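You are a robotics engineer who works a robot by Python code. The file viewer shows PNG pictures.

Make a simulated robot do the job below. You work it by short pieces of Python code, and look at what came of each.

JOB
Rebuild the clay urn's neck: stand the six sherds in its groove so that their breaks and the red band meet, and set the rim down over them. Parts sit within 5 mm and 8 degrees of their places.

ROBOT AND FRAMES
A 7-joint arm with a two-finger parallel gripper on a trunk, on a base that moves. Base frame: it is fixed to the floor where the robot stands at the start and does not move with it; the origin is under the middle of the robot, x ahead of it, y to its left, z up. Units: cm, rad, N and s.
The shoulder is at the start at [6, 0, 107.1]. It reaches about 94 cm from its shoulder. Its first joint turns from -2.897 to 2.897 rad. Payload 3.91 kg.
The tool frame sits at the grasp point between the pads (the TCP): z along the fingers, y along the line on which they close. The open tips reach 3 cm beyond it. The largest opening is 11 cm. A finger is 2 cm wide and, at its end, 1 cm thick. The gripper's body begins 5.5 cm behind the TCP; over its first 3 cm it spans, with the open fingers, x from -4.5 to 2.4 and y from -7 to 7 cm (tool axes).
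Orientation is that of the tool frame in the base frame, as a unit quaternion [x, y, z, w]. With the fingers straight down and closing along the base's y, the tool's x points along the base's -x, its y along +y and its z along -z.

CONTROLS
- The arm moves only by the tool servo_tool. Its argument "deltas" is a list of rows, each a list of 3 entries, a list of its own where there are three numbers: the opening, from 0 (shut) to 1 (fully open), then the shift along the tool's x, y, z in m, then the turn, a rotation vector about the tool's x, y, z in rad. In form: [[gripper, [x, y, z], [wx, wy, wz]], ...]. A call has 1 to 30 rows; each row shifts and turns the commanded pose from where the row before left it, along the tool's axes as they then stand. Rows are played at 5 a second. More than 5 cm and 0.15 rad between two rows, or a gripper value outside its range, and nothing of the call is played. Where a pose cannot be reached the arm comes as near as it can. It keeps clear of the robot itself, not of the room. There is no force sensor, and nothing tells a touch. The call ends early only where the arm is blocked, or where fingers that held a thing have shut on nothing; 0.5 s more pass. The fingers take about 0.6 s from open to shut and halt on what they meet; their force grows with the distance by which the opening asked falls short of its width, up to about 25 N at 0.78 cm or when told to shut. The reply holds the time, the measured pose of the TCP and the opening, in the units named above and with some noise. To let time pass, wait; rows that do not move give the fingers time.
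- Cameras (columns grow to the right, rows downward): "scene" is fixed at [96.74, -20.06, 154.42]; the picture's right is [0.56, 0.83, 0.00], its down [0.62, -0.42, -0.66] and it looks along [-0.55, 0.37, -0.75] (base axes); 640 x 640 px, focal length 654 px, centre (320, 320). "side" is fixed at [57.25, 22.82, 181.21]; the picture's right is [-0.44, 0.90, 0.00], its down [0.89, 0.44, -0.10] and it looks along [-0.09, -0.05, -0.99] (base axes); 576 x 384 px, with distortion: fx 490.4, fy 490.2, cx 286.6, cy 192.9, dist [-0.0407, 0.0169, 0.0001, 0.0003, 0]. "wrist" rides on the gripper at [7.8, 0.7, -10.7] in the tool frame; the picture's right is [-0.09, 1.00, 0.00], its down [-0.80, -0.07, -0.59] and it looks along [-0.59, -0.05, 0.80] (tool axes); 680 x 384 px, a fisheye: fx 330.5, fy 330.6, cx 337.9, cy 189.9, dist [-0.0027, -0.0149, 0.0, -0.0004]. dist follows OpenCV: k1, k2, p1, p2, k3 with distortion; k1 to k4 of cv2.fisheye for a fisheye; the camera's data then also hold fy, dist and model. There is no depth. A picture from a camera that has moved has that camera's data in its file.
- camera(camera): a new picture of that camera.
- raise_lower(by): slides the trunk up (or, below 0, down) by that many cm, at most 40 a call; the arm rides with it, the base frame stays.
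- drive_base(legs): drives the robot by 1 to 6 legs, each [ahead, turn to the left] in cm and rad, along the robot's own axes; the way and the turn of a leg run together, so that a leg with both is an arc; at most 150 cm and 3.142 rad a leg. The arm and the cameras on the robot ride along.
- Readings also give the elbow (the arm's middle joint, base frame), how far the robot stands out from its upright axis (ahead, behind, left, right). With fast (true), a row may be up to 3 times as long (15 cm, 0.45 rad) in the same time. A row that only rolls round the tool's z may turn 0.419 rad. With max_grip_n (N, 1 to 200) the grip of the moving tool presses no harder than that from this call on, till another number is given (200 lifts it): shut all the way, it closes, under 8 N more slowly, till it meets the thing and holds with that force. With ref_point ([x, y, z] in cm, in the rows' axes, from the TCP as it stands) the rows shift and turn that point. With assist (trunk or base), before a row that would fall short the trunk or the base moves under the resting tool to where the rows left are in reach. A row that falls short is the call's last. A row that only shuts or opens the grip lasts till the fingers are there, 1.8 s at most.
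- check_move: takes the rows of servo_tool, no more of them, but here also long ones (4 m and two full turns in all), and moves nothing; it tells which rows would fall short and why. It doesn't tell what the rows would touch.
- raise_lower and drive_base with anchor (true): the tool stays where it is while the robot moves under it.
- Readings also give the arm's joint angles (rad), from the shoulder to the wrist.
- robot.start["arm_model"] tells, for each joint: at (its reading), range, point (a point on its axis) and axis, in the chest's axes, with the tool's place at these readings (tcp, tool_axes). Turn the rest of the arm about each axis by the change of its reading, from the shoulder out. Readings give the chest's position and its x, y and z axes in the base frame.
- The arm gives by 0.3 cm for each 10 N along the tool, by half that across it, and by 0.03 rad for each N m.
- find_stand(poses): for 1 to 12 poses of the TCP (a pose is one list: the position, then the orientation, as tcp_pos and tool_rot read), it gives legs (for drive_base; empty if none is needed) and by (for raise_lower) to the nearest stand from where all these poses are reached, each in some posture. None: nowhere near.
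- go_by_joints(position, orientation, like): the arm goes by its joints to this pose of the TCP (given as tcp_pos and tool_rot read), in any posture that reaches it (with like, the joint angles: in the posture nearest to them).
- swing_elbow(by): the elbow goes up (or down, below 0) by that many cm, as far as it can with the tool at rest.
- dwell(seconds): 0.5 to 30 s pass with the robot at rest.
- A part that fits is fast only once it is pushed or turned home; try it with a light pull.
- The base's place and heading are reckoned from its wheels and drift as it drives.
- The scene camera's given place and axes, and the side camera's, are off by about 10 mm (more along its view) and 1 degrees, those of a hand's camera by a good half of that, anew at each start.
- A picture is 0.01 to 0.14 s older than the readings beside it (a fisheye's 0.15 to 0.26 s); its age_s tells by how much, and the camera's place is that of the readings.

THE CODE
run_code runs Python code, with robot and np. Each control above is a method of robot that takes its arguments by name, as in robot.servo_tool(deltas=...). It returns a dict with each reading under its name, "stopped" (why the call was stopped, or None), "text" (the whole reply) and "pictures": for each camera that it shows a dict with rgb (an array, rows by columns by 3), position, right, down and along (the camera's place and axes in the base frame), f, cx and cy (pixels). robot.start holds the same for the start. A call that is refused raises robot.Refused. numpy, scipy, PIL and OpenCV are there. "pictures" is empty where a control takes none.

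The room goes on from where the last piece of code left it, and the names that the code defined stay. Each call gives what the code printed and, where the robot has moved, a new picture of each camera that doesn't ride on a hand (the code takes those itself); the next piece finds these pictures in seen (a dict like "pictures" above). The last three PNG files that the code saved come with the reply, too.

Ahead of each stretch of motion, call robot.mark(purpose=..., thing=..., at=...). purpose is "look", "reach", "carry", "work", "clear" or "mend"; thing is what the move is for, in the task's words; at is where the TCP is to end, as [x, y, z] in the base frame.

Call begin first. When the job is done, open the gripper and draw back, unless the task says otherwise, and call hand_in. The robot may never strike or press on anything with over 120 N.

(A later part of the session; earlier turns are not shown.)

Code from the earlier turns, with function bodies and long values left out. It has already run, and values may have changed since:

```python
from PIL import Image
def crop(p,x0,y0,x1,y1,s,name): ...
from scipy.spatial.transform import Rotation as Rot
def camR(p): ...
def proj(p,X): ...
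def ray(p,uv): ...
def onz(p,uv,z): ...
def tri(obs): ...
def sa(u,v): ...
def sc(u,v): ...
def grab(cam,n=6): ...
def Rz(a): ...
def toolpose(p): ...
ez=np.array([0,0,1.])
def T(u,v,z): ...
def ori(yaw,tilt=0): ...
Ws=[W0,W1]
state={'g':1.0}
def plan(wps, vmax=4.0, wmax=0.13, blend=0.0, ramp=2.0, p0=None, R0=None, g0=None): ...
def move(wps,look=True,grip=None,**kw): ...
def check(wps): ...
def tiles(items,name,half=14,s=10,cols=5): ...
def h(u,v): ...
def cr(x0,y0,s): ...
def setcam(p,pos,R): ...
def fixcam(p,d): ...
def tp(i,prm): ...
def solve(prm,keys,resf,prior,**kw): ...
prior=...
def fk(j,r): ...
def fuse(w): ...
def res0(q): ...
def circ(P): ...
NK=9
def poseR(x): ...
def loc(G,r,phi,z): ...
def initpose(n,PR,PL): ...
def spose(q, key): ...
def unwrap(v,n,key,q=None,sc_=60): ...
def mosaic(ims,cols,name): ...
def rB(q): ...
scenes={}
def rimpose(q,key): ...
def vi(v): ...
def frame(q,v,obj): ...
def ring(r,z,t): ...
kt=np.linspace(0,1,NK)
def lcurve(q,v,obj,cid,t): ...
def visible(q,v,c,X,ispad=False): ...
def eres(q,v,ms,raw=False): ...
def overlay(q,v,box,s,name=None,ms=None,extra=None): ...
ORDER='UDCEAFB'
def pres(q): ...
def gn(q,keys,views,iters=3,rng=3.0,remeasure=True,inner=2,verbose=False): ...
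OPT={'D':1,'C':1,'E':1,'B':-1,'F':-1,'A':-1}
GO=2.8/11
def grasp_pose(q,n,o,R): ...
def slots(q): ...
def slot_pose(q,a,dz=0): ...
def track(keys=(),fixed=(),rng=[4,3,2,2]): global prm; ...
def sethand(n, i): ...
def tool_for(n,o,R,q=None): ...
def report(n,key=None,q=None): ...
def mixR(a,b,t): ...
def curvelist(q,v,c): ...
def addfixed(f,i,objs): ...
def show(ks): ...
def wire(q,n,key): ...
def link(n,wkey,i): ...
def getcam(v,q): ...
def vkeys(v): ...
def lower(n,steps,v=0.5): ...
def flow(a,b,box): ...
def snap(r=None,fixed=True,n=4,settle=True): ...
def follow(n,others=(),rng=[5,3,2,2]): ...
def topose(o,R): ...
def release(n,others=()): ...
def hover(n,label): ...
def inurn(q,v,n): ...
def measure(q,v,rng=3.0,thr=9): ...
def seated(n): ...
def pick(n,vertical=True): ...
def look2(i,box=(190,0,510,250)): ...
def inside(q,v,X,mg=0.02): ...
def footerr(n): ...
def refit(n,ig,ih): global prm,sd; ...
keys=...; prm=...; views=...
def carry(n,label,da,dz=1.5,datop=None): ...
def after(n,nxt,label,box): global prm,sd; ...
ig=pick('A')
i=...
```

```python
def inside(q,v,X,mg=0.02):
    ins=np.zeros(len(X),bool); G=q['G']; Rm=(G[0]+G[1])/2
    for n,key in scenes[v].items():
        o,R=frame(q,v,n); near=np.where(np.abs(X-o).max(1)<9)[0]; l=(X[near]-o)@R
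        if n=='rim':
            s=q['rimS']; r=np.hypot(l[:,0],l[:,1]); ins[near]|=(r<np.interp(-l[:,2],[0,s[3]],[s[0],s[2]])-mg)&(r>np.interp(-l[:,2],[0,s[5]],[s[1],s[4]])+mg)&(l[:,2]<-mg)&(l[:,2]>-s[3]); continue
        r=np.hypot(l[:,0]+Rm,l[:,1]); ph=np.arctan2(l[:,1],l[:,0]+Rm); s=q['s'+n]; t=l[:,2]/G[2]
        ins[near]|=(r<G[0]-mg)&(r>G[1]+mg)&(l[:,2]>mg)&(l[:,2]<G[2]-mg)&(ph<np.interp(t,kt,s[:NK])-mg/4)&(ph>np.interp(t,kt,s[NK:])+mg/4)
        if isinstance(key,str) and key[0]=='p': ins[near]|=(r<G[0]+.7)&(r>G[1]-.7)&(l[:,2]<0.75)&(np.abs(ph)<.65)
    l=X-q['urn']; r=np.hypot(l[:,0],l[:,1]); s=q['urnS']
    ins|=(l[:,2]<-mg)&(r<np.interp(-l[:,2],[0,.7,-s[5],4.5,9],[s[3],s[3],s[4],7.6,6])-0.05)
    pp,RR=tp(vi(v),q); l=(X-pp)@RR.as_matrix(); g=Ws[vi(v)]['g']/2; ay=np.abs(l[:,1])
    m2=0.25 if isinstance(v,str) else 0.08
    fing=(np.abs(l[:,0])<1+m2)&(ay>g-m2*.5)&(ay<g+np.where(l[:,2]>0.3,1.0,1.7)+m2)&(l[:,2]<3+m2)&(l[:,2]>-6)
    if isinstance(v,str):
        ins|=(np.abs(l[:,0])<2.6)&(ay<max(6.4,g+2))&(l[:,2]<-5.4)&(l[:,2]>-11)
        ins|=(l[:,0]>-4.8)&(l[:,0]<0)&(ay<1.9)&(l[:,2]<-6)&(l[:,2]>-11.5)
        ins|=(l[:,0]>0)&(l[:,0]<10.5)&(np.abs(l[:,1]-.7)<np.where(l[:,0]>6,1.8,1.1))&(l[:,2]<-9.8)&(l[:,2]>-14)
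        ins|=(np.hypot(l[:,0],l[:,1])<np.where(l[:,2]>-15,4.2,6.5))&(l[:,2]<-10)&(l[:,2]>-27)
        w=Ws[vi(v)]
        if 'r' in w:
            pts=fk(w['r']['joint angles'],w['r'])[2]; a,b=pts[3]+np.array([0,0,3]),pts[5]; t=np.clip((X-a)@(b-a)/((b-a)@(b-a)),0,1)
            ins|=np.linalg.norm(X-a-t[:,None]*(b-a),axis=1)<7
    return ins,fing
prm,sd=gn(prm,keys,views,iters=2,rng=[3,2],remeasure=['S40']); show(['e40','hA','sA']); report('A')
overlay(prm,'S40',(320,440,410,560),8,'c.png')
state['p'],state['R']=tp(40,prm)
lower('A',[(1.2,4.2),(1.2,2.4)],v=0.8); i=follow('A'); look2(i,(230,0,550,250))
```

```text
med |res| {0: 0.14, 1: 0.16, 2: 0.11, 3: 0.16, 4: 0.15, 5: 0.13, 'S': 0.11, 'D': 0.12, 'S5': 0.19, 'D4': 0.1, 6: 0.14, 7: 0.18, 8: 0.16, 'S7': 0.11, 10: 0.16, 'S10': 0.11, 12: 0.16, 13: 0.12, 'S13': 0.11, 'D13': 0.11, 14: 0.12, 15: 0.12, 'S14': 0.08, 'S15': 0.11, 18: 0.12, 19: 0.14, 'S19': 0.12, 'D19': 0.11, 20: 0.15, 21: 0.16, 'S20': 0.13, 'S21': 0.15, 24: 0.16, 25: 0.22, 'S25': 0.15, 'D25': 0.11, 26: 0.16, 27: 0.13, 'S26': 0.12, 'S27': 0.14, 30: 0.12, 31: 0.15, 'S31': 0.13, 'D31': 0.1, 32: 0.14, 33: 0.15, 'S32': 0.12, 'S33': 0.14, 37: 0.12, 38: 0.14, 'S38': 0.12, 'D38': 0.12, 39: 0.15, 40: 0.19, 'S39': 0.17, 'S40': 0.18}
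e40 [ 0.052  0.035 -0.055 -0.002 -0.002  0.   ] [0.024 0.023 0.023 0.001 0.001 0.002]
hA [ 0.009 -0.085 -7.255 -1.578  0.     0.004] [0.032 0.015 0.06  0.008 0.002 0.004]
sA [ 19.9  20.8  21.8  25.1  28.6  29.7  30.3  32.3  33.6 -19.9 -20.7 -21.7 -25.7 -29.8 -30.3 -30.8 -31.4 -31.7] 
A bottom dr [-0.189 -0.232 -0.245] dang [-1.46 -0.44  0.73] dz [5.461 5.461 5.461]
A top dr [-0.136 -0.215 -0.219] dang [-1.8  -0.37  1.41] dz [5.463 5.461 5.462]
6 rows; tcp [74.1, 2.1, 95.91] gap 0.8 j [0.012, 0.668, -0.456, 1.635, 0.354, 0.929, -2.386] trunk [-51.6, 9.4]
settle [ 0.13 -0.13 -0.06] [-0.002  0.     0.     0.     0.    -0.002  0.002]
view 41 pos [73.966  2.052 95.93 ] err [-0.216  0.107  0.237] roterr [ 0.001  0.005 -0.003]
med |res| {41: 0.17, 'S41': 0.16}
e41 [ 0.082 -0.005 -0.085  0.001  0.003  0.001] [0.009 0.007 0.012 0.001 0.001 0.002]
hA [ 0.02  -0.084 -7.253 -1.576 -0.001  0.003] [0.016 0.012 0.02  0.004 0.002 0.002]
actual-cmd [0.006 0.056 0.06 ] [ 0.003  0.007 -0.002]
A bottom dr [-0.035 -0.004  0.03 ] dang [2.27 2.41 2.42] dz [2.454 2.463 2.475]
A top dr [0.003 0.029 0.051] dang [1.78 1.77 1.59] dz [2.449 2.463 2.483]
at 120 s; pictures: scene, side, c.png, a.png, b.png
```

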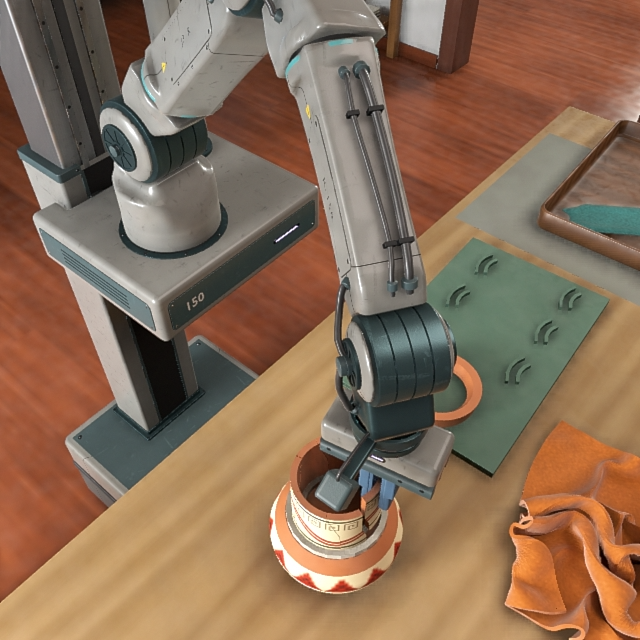

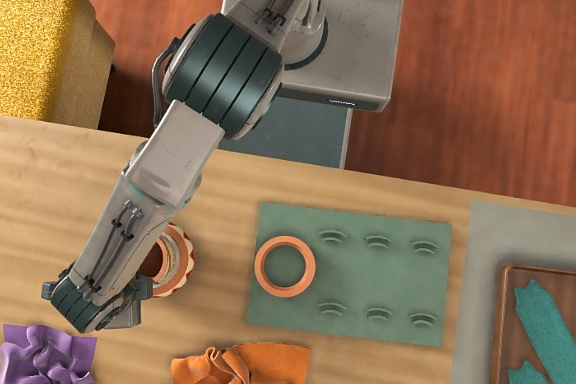

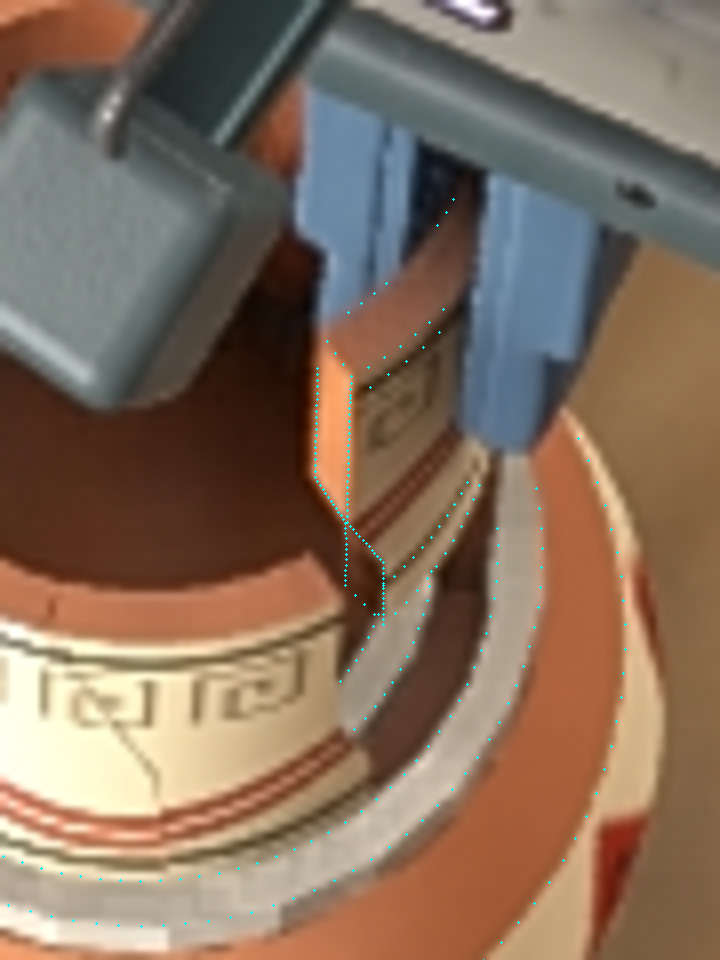

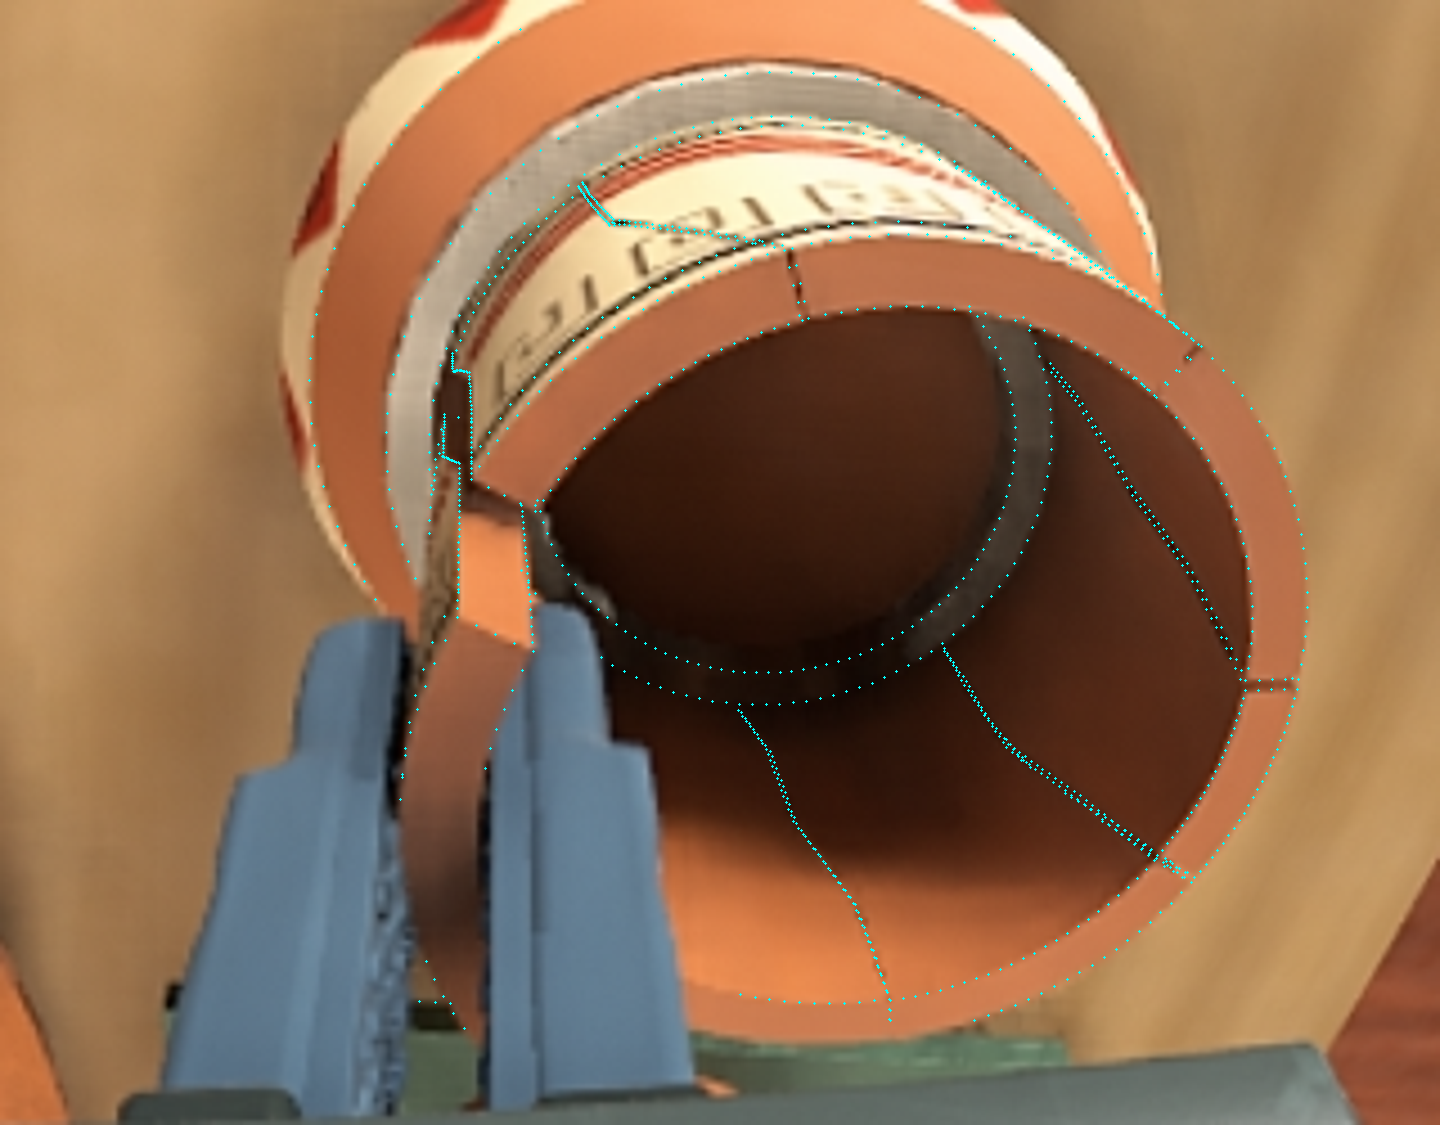

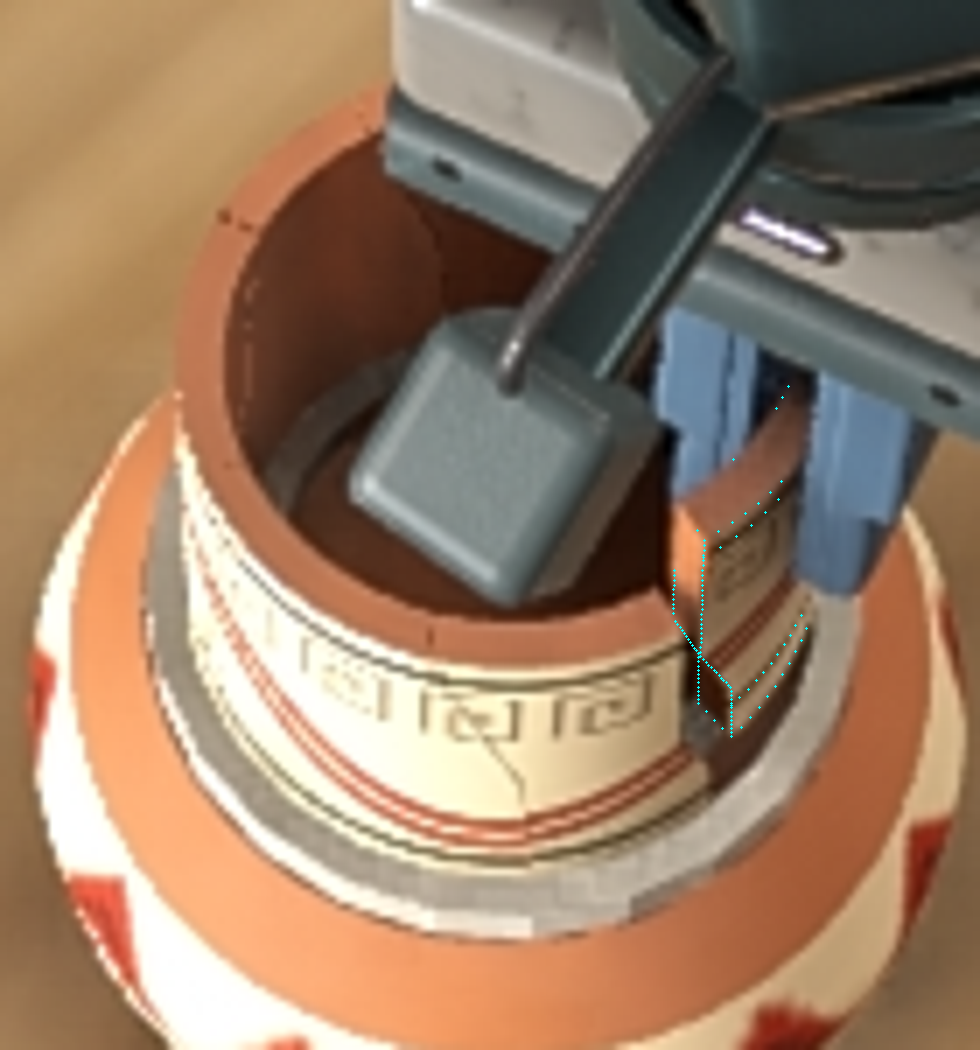

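```python
lower('A',[(1.0,1.8),(0.6,1.05)],v=0.45); i=follow('A')
if footerr('A')<0.10:
    lower('A',[(0.5,0.87),(0.4,0.0)],v=0.25); i=follow('A')
look2(i,(240,0,560,250))
```

```text
5 rows; tcp [74.25, 1.89, 94.31] gap 0.8 j [0.002, 0.693, -0.469, 1.648, 0.38, 0.892, -2.398] trunk [-51.6, 9.4]
settle [0.01 0.   0.02] [0. 0. 0. 0. 0. 0. 0.]
view 42 pos [74.129  2.03  94.429] err [-0.082  0.126  0.088] roterr [-0.003 -0.003 -0.   ]
med |res| {42: 0.17, 'S42': 0.36}
e42 [ 0.073 -0.028 -0.027 -0.     0.003  0.001] [0.008 0.008 0.012 0.001 0.001 0.002]
hA [ 0.009 -0.129 -7.255 -1.575 -0.006  0.004] [0.017 0.014 0.02  0.004 0.002 0.002]
actual-cmd [ 0.044 -0.02  -0.043] [-0.002  0.     0.002]
A bottom dr [0.087 0.065 0.038] dang [ 0.14 -0.13 -0.29] dz [1.007 1.005 1.   ]
A top dr [ 0.056  0.03  -0.001] dang [0.31 0.1  0.1 ] dz [1.008 1.004 0.995]
6 rows; tcp [74.23, 1.9, 93.45] gap 0.8 j [0.005, 0.705, -0.463, 1.656, 0.387, 0.873, -2.395] trunk [-51.6, 9.4]
settle [ 0.01  0.   -0.02] [0. 0. 0. 0. 0. 0. 0.]
view 43 pos [73.951  1.878 93.405] err [-0.262 -0.013  0.111] roterr [-0.002 -0.008 -0.002]
med |res| {43: 0.12, 'S43': 0.16}
e43 [ 0.099 -0.014 -0.007  0.001  0.001  0.   ] [0.008 0.009 0.013 0.001 0.001 0.002]
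hA [ 0.005 -0.127 -7.255 -1.575 -0.006  0.003] [0.024 0.02  0.02  0.005 0.003 0.003]
actual-cmd [-0.027 -0.031  0.081] [-0.    -0.006 -0.003]
A bottom dr [ 0.006 -0.005 -0.014] dang [-0.15 -0.09  0.02] dz [0.083 0.081 0.077]
A top dr [-0.025 -0.04  -0.038] dang [-0.22  0.12  0.52] dz [0.083 0.081 0.072]
at 123 s; pictures: scene, side, a.png, b.png
```

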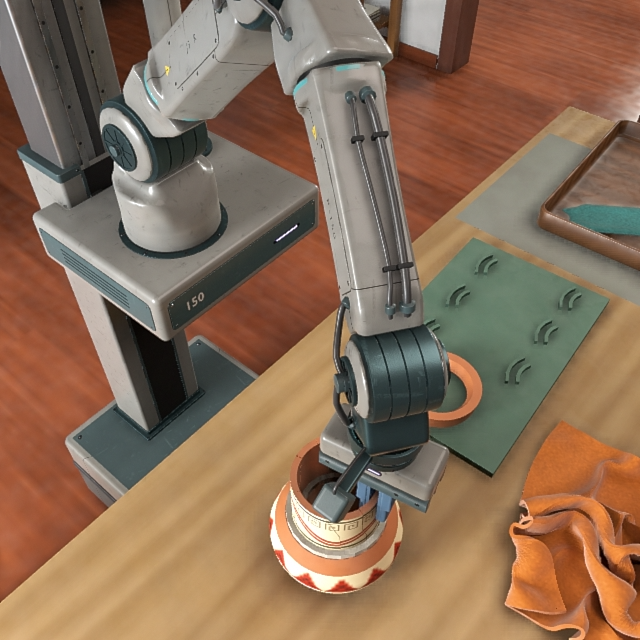

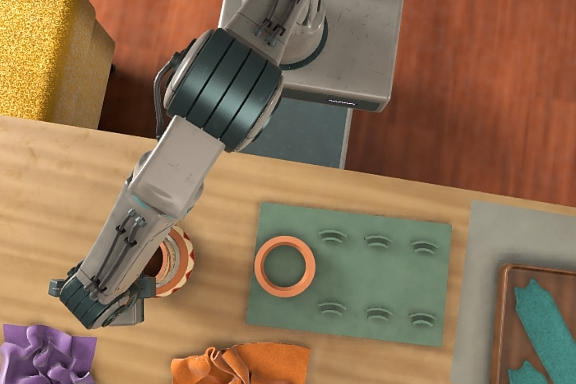

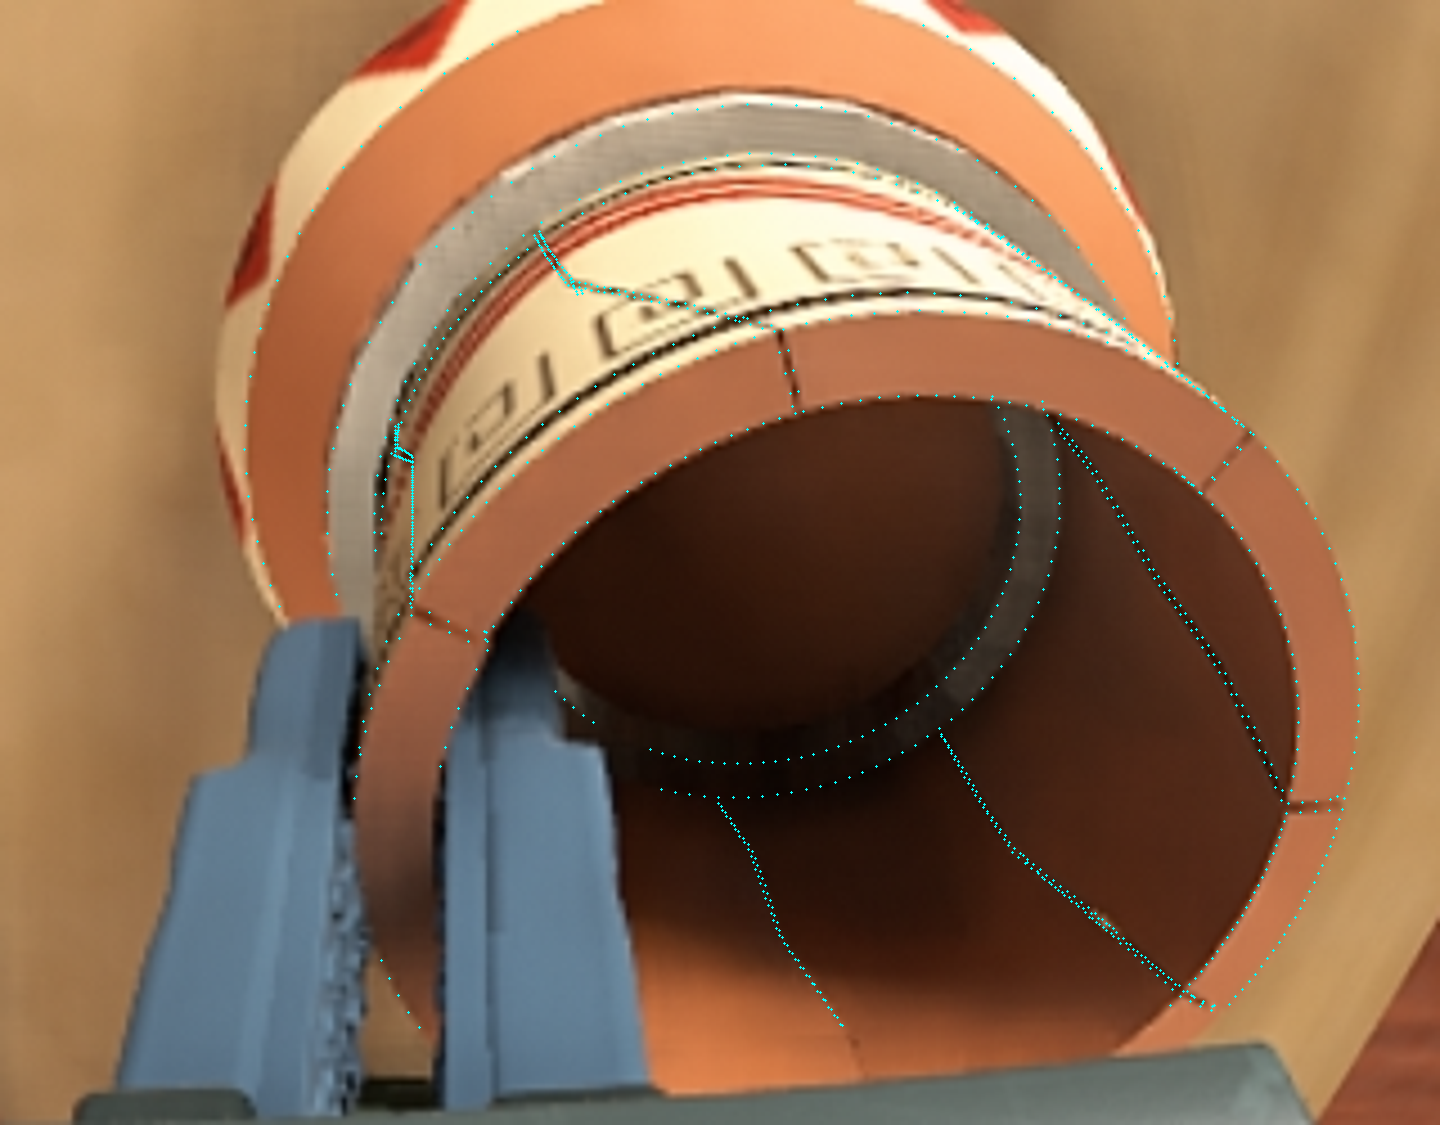

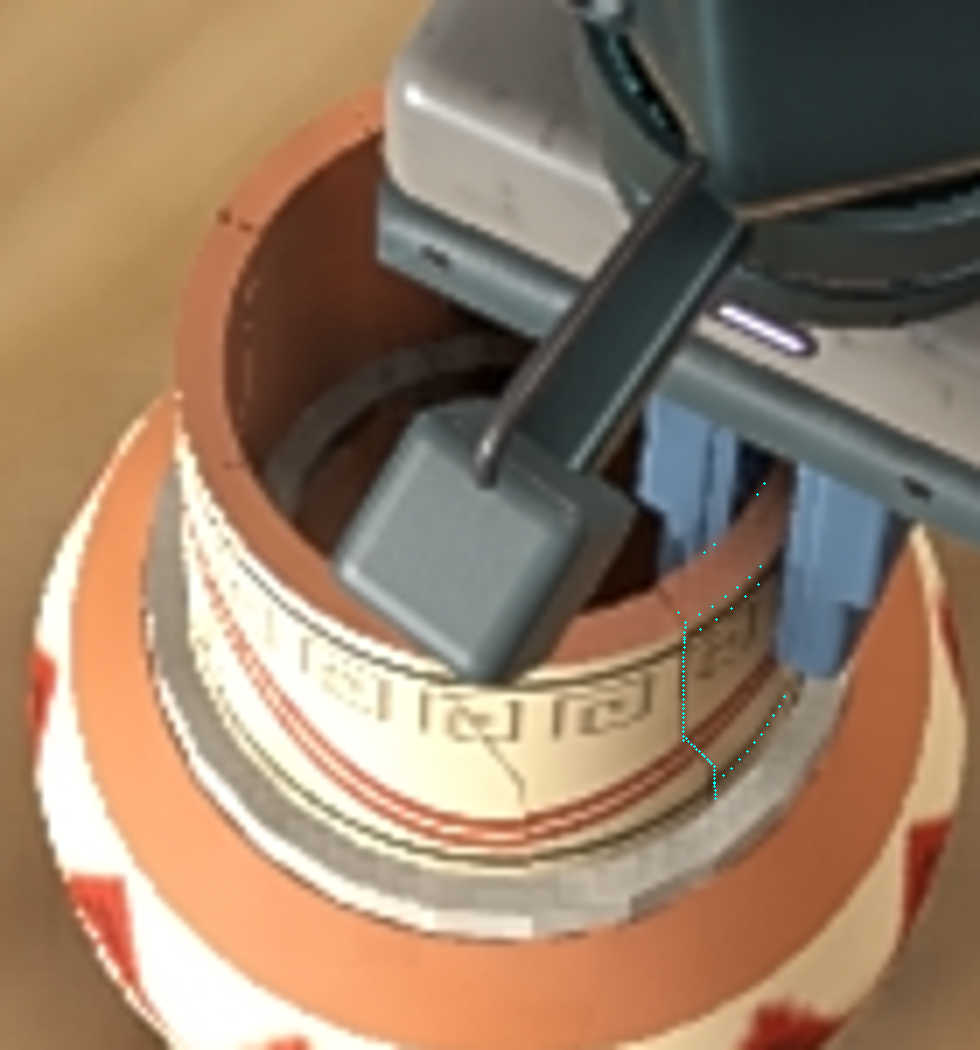

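```python
RIMC=[0,1,2,3]
prm['rimS'][4]=4.25; prm['rimS'][5]=1.3
rv_=[0,1,2,3,4,5,6,38,39,'S','D']
q,sd_=gn(prm,['rim','rimS'],rv_,iters=4,rng=[6,4,2,2]); print(q['rim'],q['rimS'],sd_['rimS']); prm=q
def bright(p,box,s,g=0.7):
    im=Image.fromarray((255*(p['f32']/255)**g).astype(np.uint8)).crop(box); return np.array(im.resize((im.width*s,im.height*s),Image.BICUBIC))
Image.fromarray(bright(Ws[39],(360,120,560,250),7)).save('a.png')
mosaic([bright(Ws[3],(135,140,285,260),5),bright(Ws[5],(5,0,155,120),5),bright(Ws[2],(500,0,650,120),5),bright(Ws[0],(520,100,670,220),5)],2,'b.png')
overlay(prm,39,(360,120,560,250),7,'c.png');
```

```text
med |res| {0: 0.14, 1: 0.16, 2: 0.11, 3: 0.15, 4: 0.14, 5: 0.12, 6: 0.14, 38: 0.15, 39: 0.15, 'S': 0.11, 'D': 0.12}
[60.364 23.542 81.263  0.     0.   ] [6.069 4.883 5.758 2.209 4.292 1.574 4.2  ] [0.004 0.005 0.013 0.017 0.009 0.013 1.   ]
at 123 s; pictures: a.png, b.png, c.png
```

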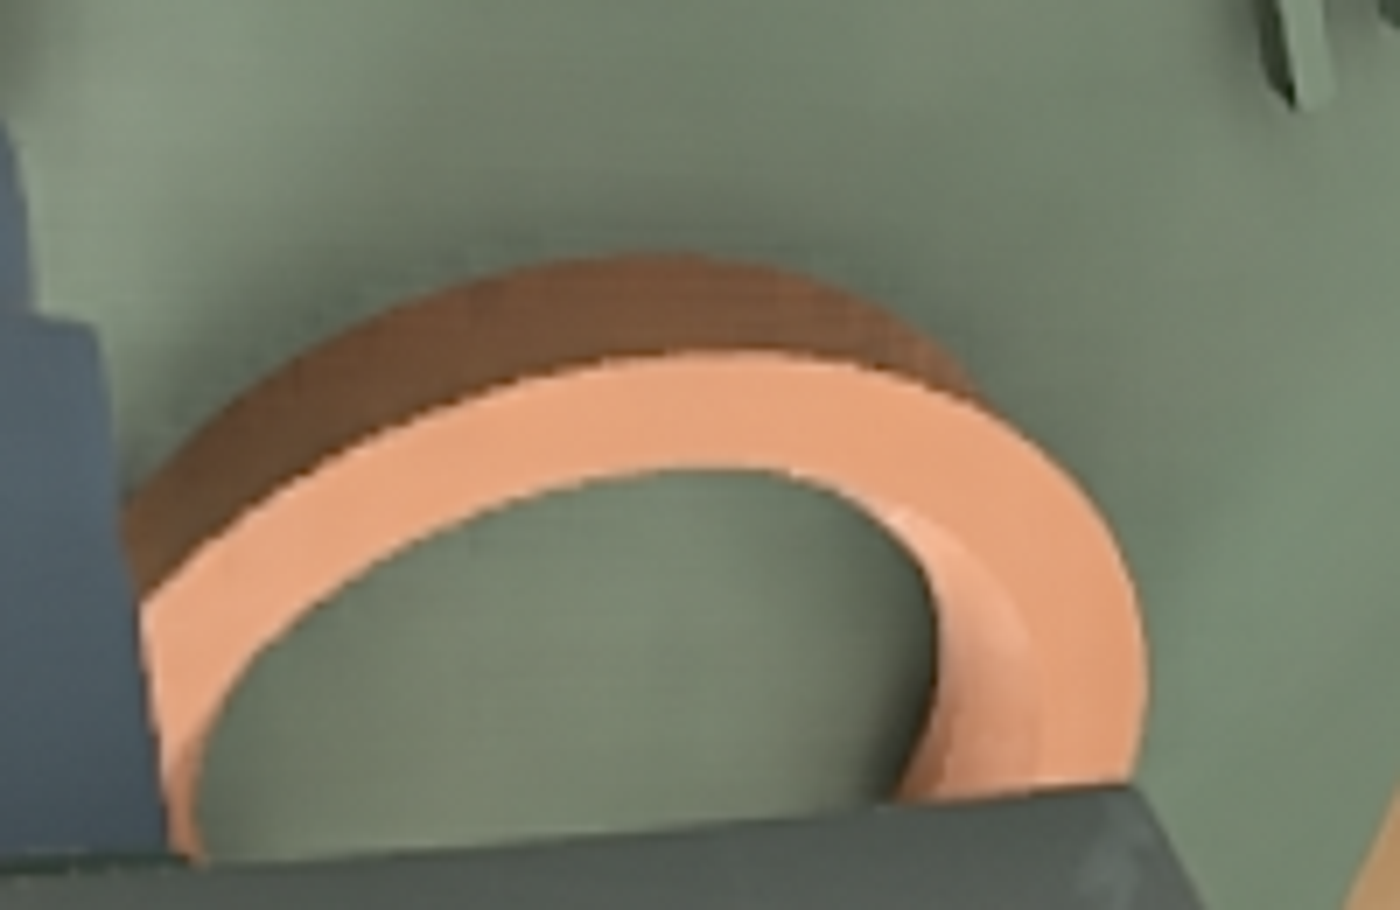

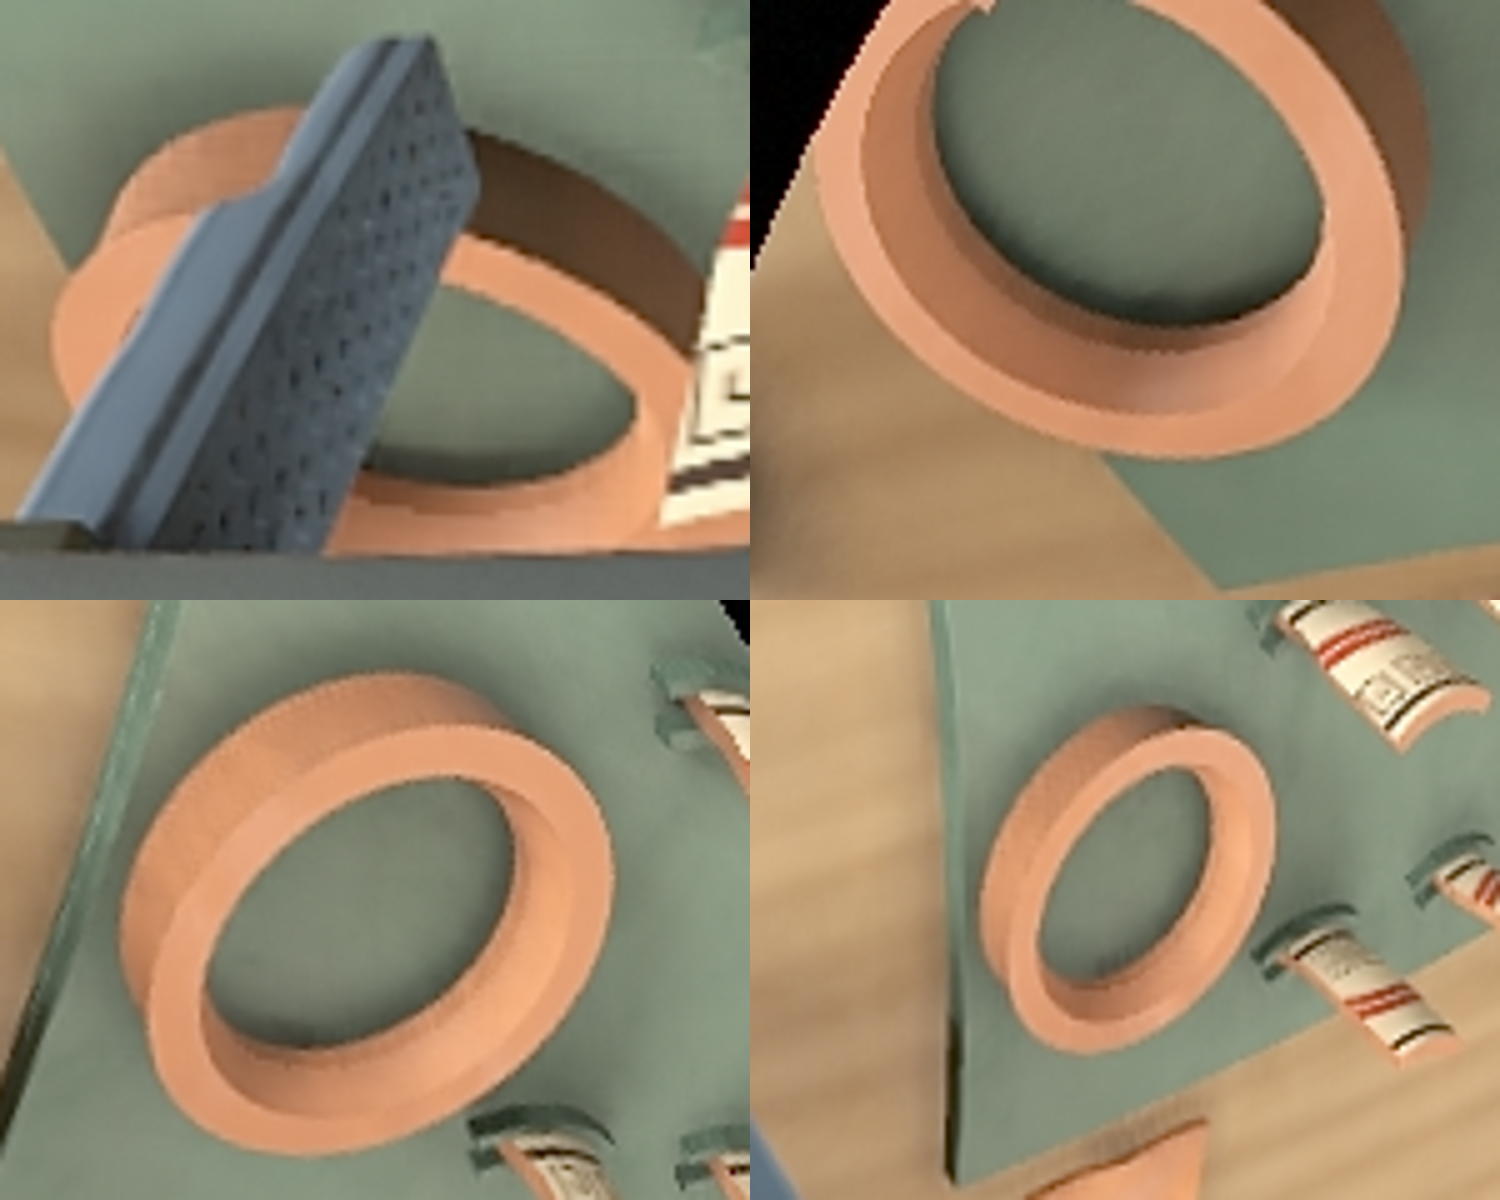

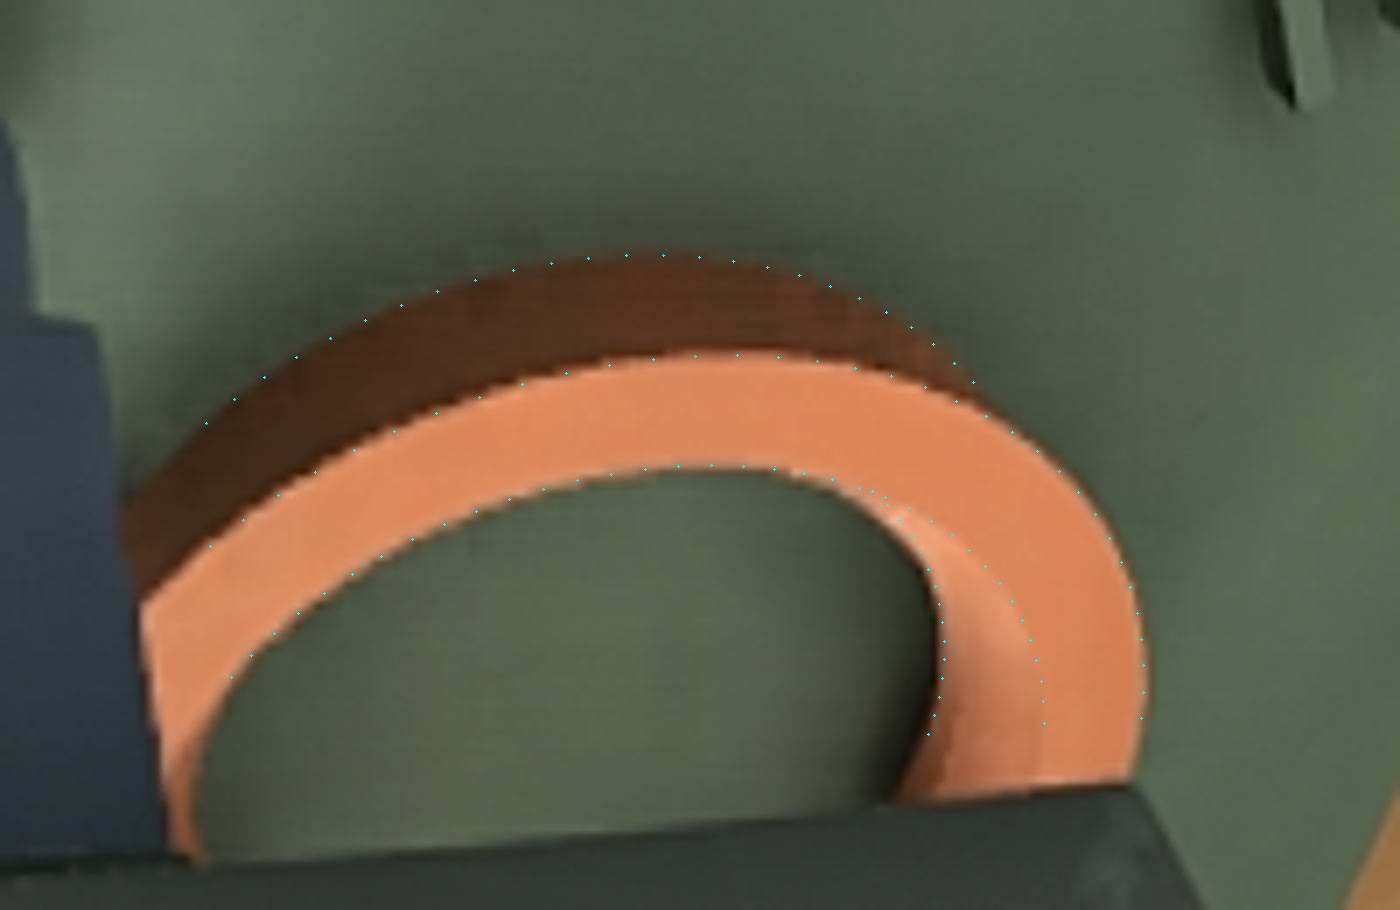

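```python
i=release('A'); iA=i; overlay(prm,i,(240,0,560,250),4.5,'a.png')
RHO=np.radians(206); TL=np.arctan(0.31/2.2); GR=3.3/11
def rim_grasp(q):
    o=q['rim'][:3]; er=np.array([np.cos(RHO),np.sin(RHO),0]); et=np.cross(ez,er)
    Q=Rot.from_rotvec(et*TL); ax=Q.apply(ez); nr=Q.apply(er)
    dout=nr@(er*q['rimS'][0]); din=nr@(er*np.sqrt(4.27**2-1)-1.2*ez); dm=(dout+din)/2
    ztip=-q['rimS'][3]+0.52; rt=(dm-nr[2]*ztip)/(nr@er); print('width',dout-din)
    return o+er*rt+ez*ztip+3*ax, Q*ori(RHO-np.pi/2), ax
if np.abs(prm['qA'][4:]).max()<0.04:
    gp,gR,ax=rim_grasp(prm); print(gp,ax)
    p0,R0=state['p'],state['R']; up=p0+6.5*ez
    mid=up+(gp-up)*0.55; mid[2]=99
    wp=[(up,R0,GO,2.0),(mid,mixR(R0,gR,.5),GR),(gp+8*ax,gR,GR),(gp+3.2*ax,gR,GR,2.5)]
    check(wp+[(gp,gR,GR)])
    robot.mark(purpose="reach",thing="rim",at=[float(x) for x in gp])
    move(wp); prior['rim']=(prm['rim'].copy(),np.array([.03,.03,.02,.001,.001]))
    i=track(['rim'],rng=[7,5,3,2,2]); prior.pop('rim')
    overlay(prm,i,(0,0,680,260),2.5,'b.png')
    v=addfixed('S',i,list(ORDER)+['urn']); crop(Ws[i]['S'],265,425,405,575,7,'c.png')
```

```text
settle [0. 0. 0.] [0. 0. 0. 0. 0. 0. 0.]
med |res| {44: 0.13, 'S44': 0.12}
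e44 [ 0.101 -0.01   0.016  0.001  0.001  0.   ] [0.008 0.009 0.012 0.001 0.001 0.002]
qA [74.296  1.912 86.097  0.496  0.003 -0.004] [0.055 0.066 0.042 0.016 0.009 0.007]
actual-cmd [ 0.017  0.007 -0.016] [0. 0. 0.]
A bottom dr [ 0.023 -0.001 -0.024] dang [-0.32 -0.3  -0.18] dz [0.057 0.059 0.059]
A top dr [ 0.011 -0.037 -0.069] dang [-0.56 -0.36  0.14] dz [0.054 0.059 0.057]
width 1.7311965135288654
[55.533 21.186 82.544] [-0.125 -0.061  0.99 ]
every row is in reach
15 rows; tcp [55.02, 21.13, 85.63] gap 3.4 j [-0.346, 0.534, -0.208, 2.309, 0.541, 0.194, -2.086] trunk [-51.6, 9.4]
settle [ 0.    0.   -0.02] [ 0.002  0.     0.002  0.     0.     0.    -0.001]
view 45 pos [54.69  21.151 85.639] err [-0.441  0.161 -0.074] roterr [-0.005 -0.002  0.006]
med |res| {45: 0.08}
e45 [ 0.085 -0.173  0.001 -0.    -0.    -0.001] [0.022 0.016 0.022 0.001 0.001 0.001]
rim [60.365 23.531 81.261 -0.     0.   ] [0.017 0.013 0.012 0.001 0.001]
actual-cmd [-0.173 -0.044 -0.174] [-0.003 -0.003  0.005]
at 129 s; pictures: scene, side, a.png, b.png, c.png
```

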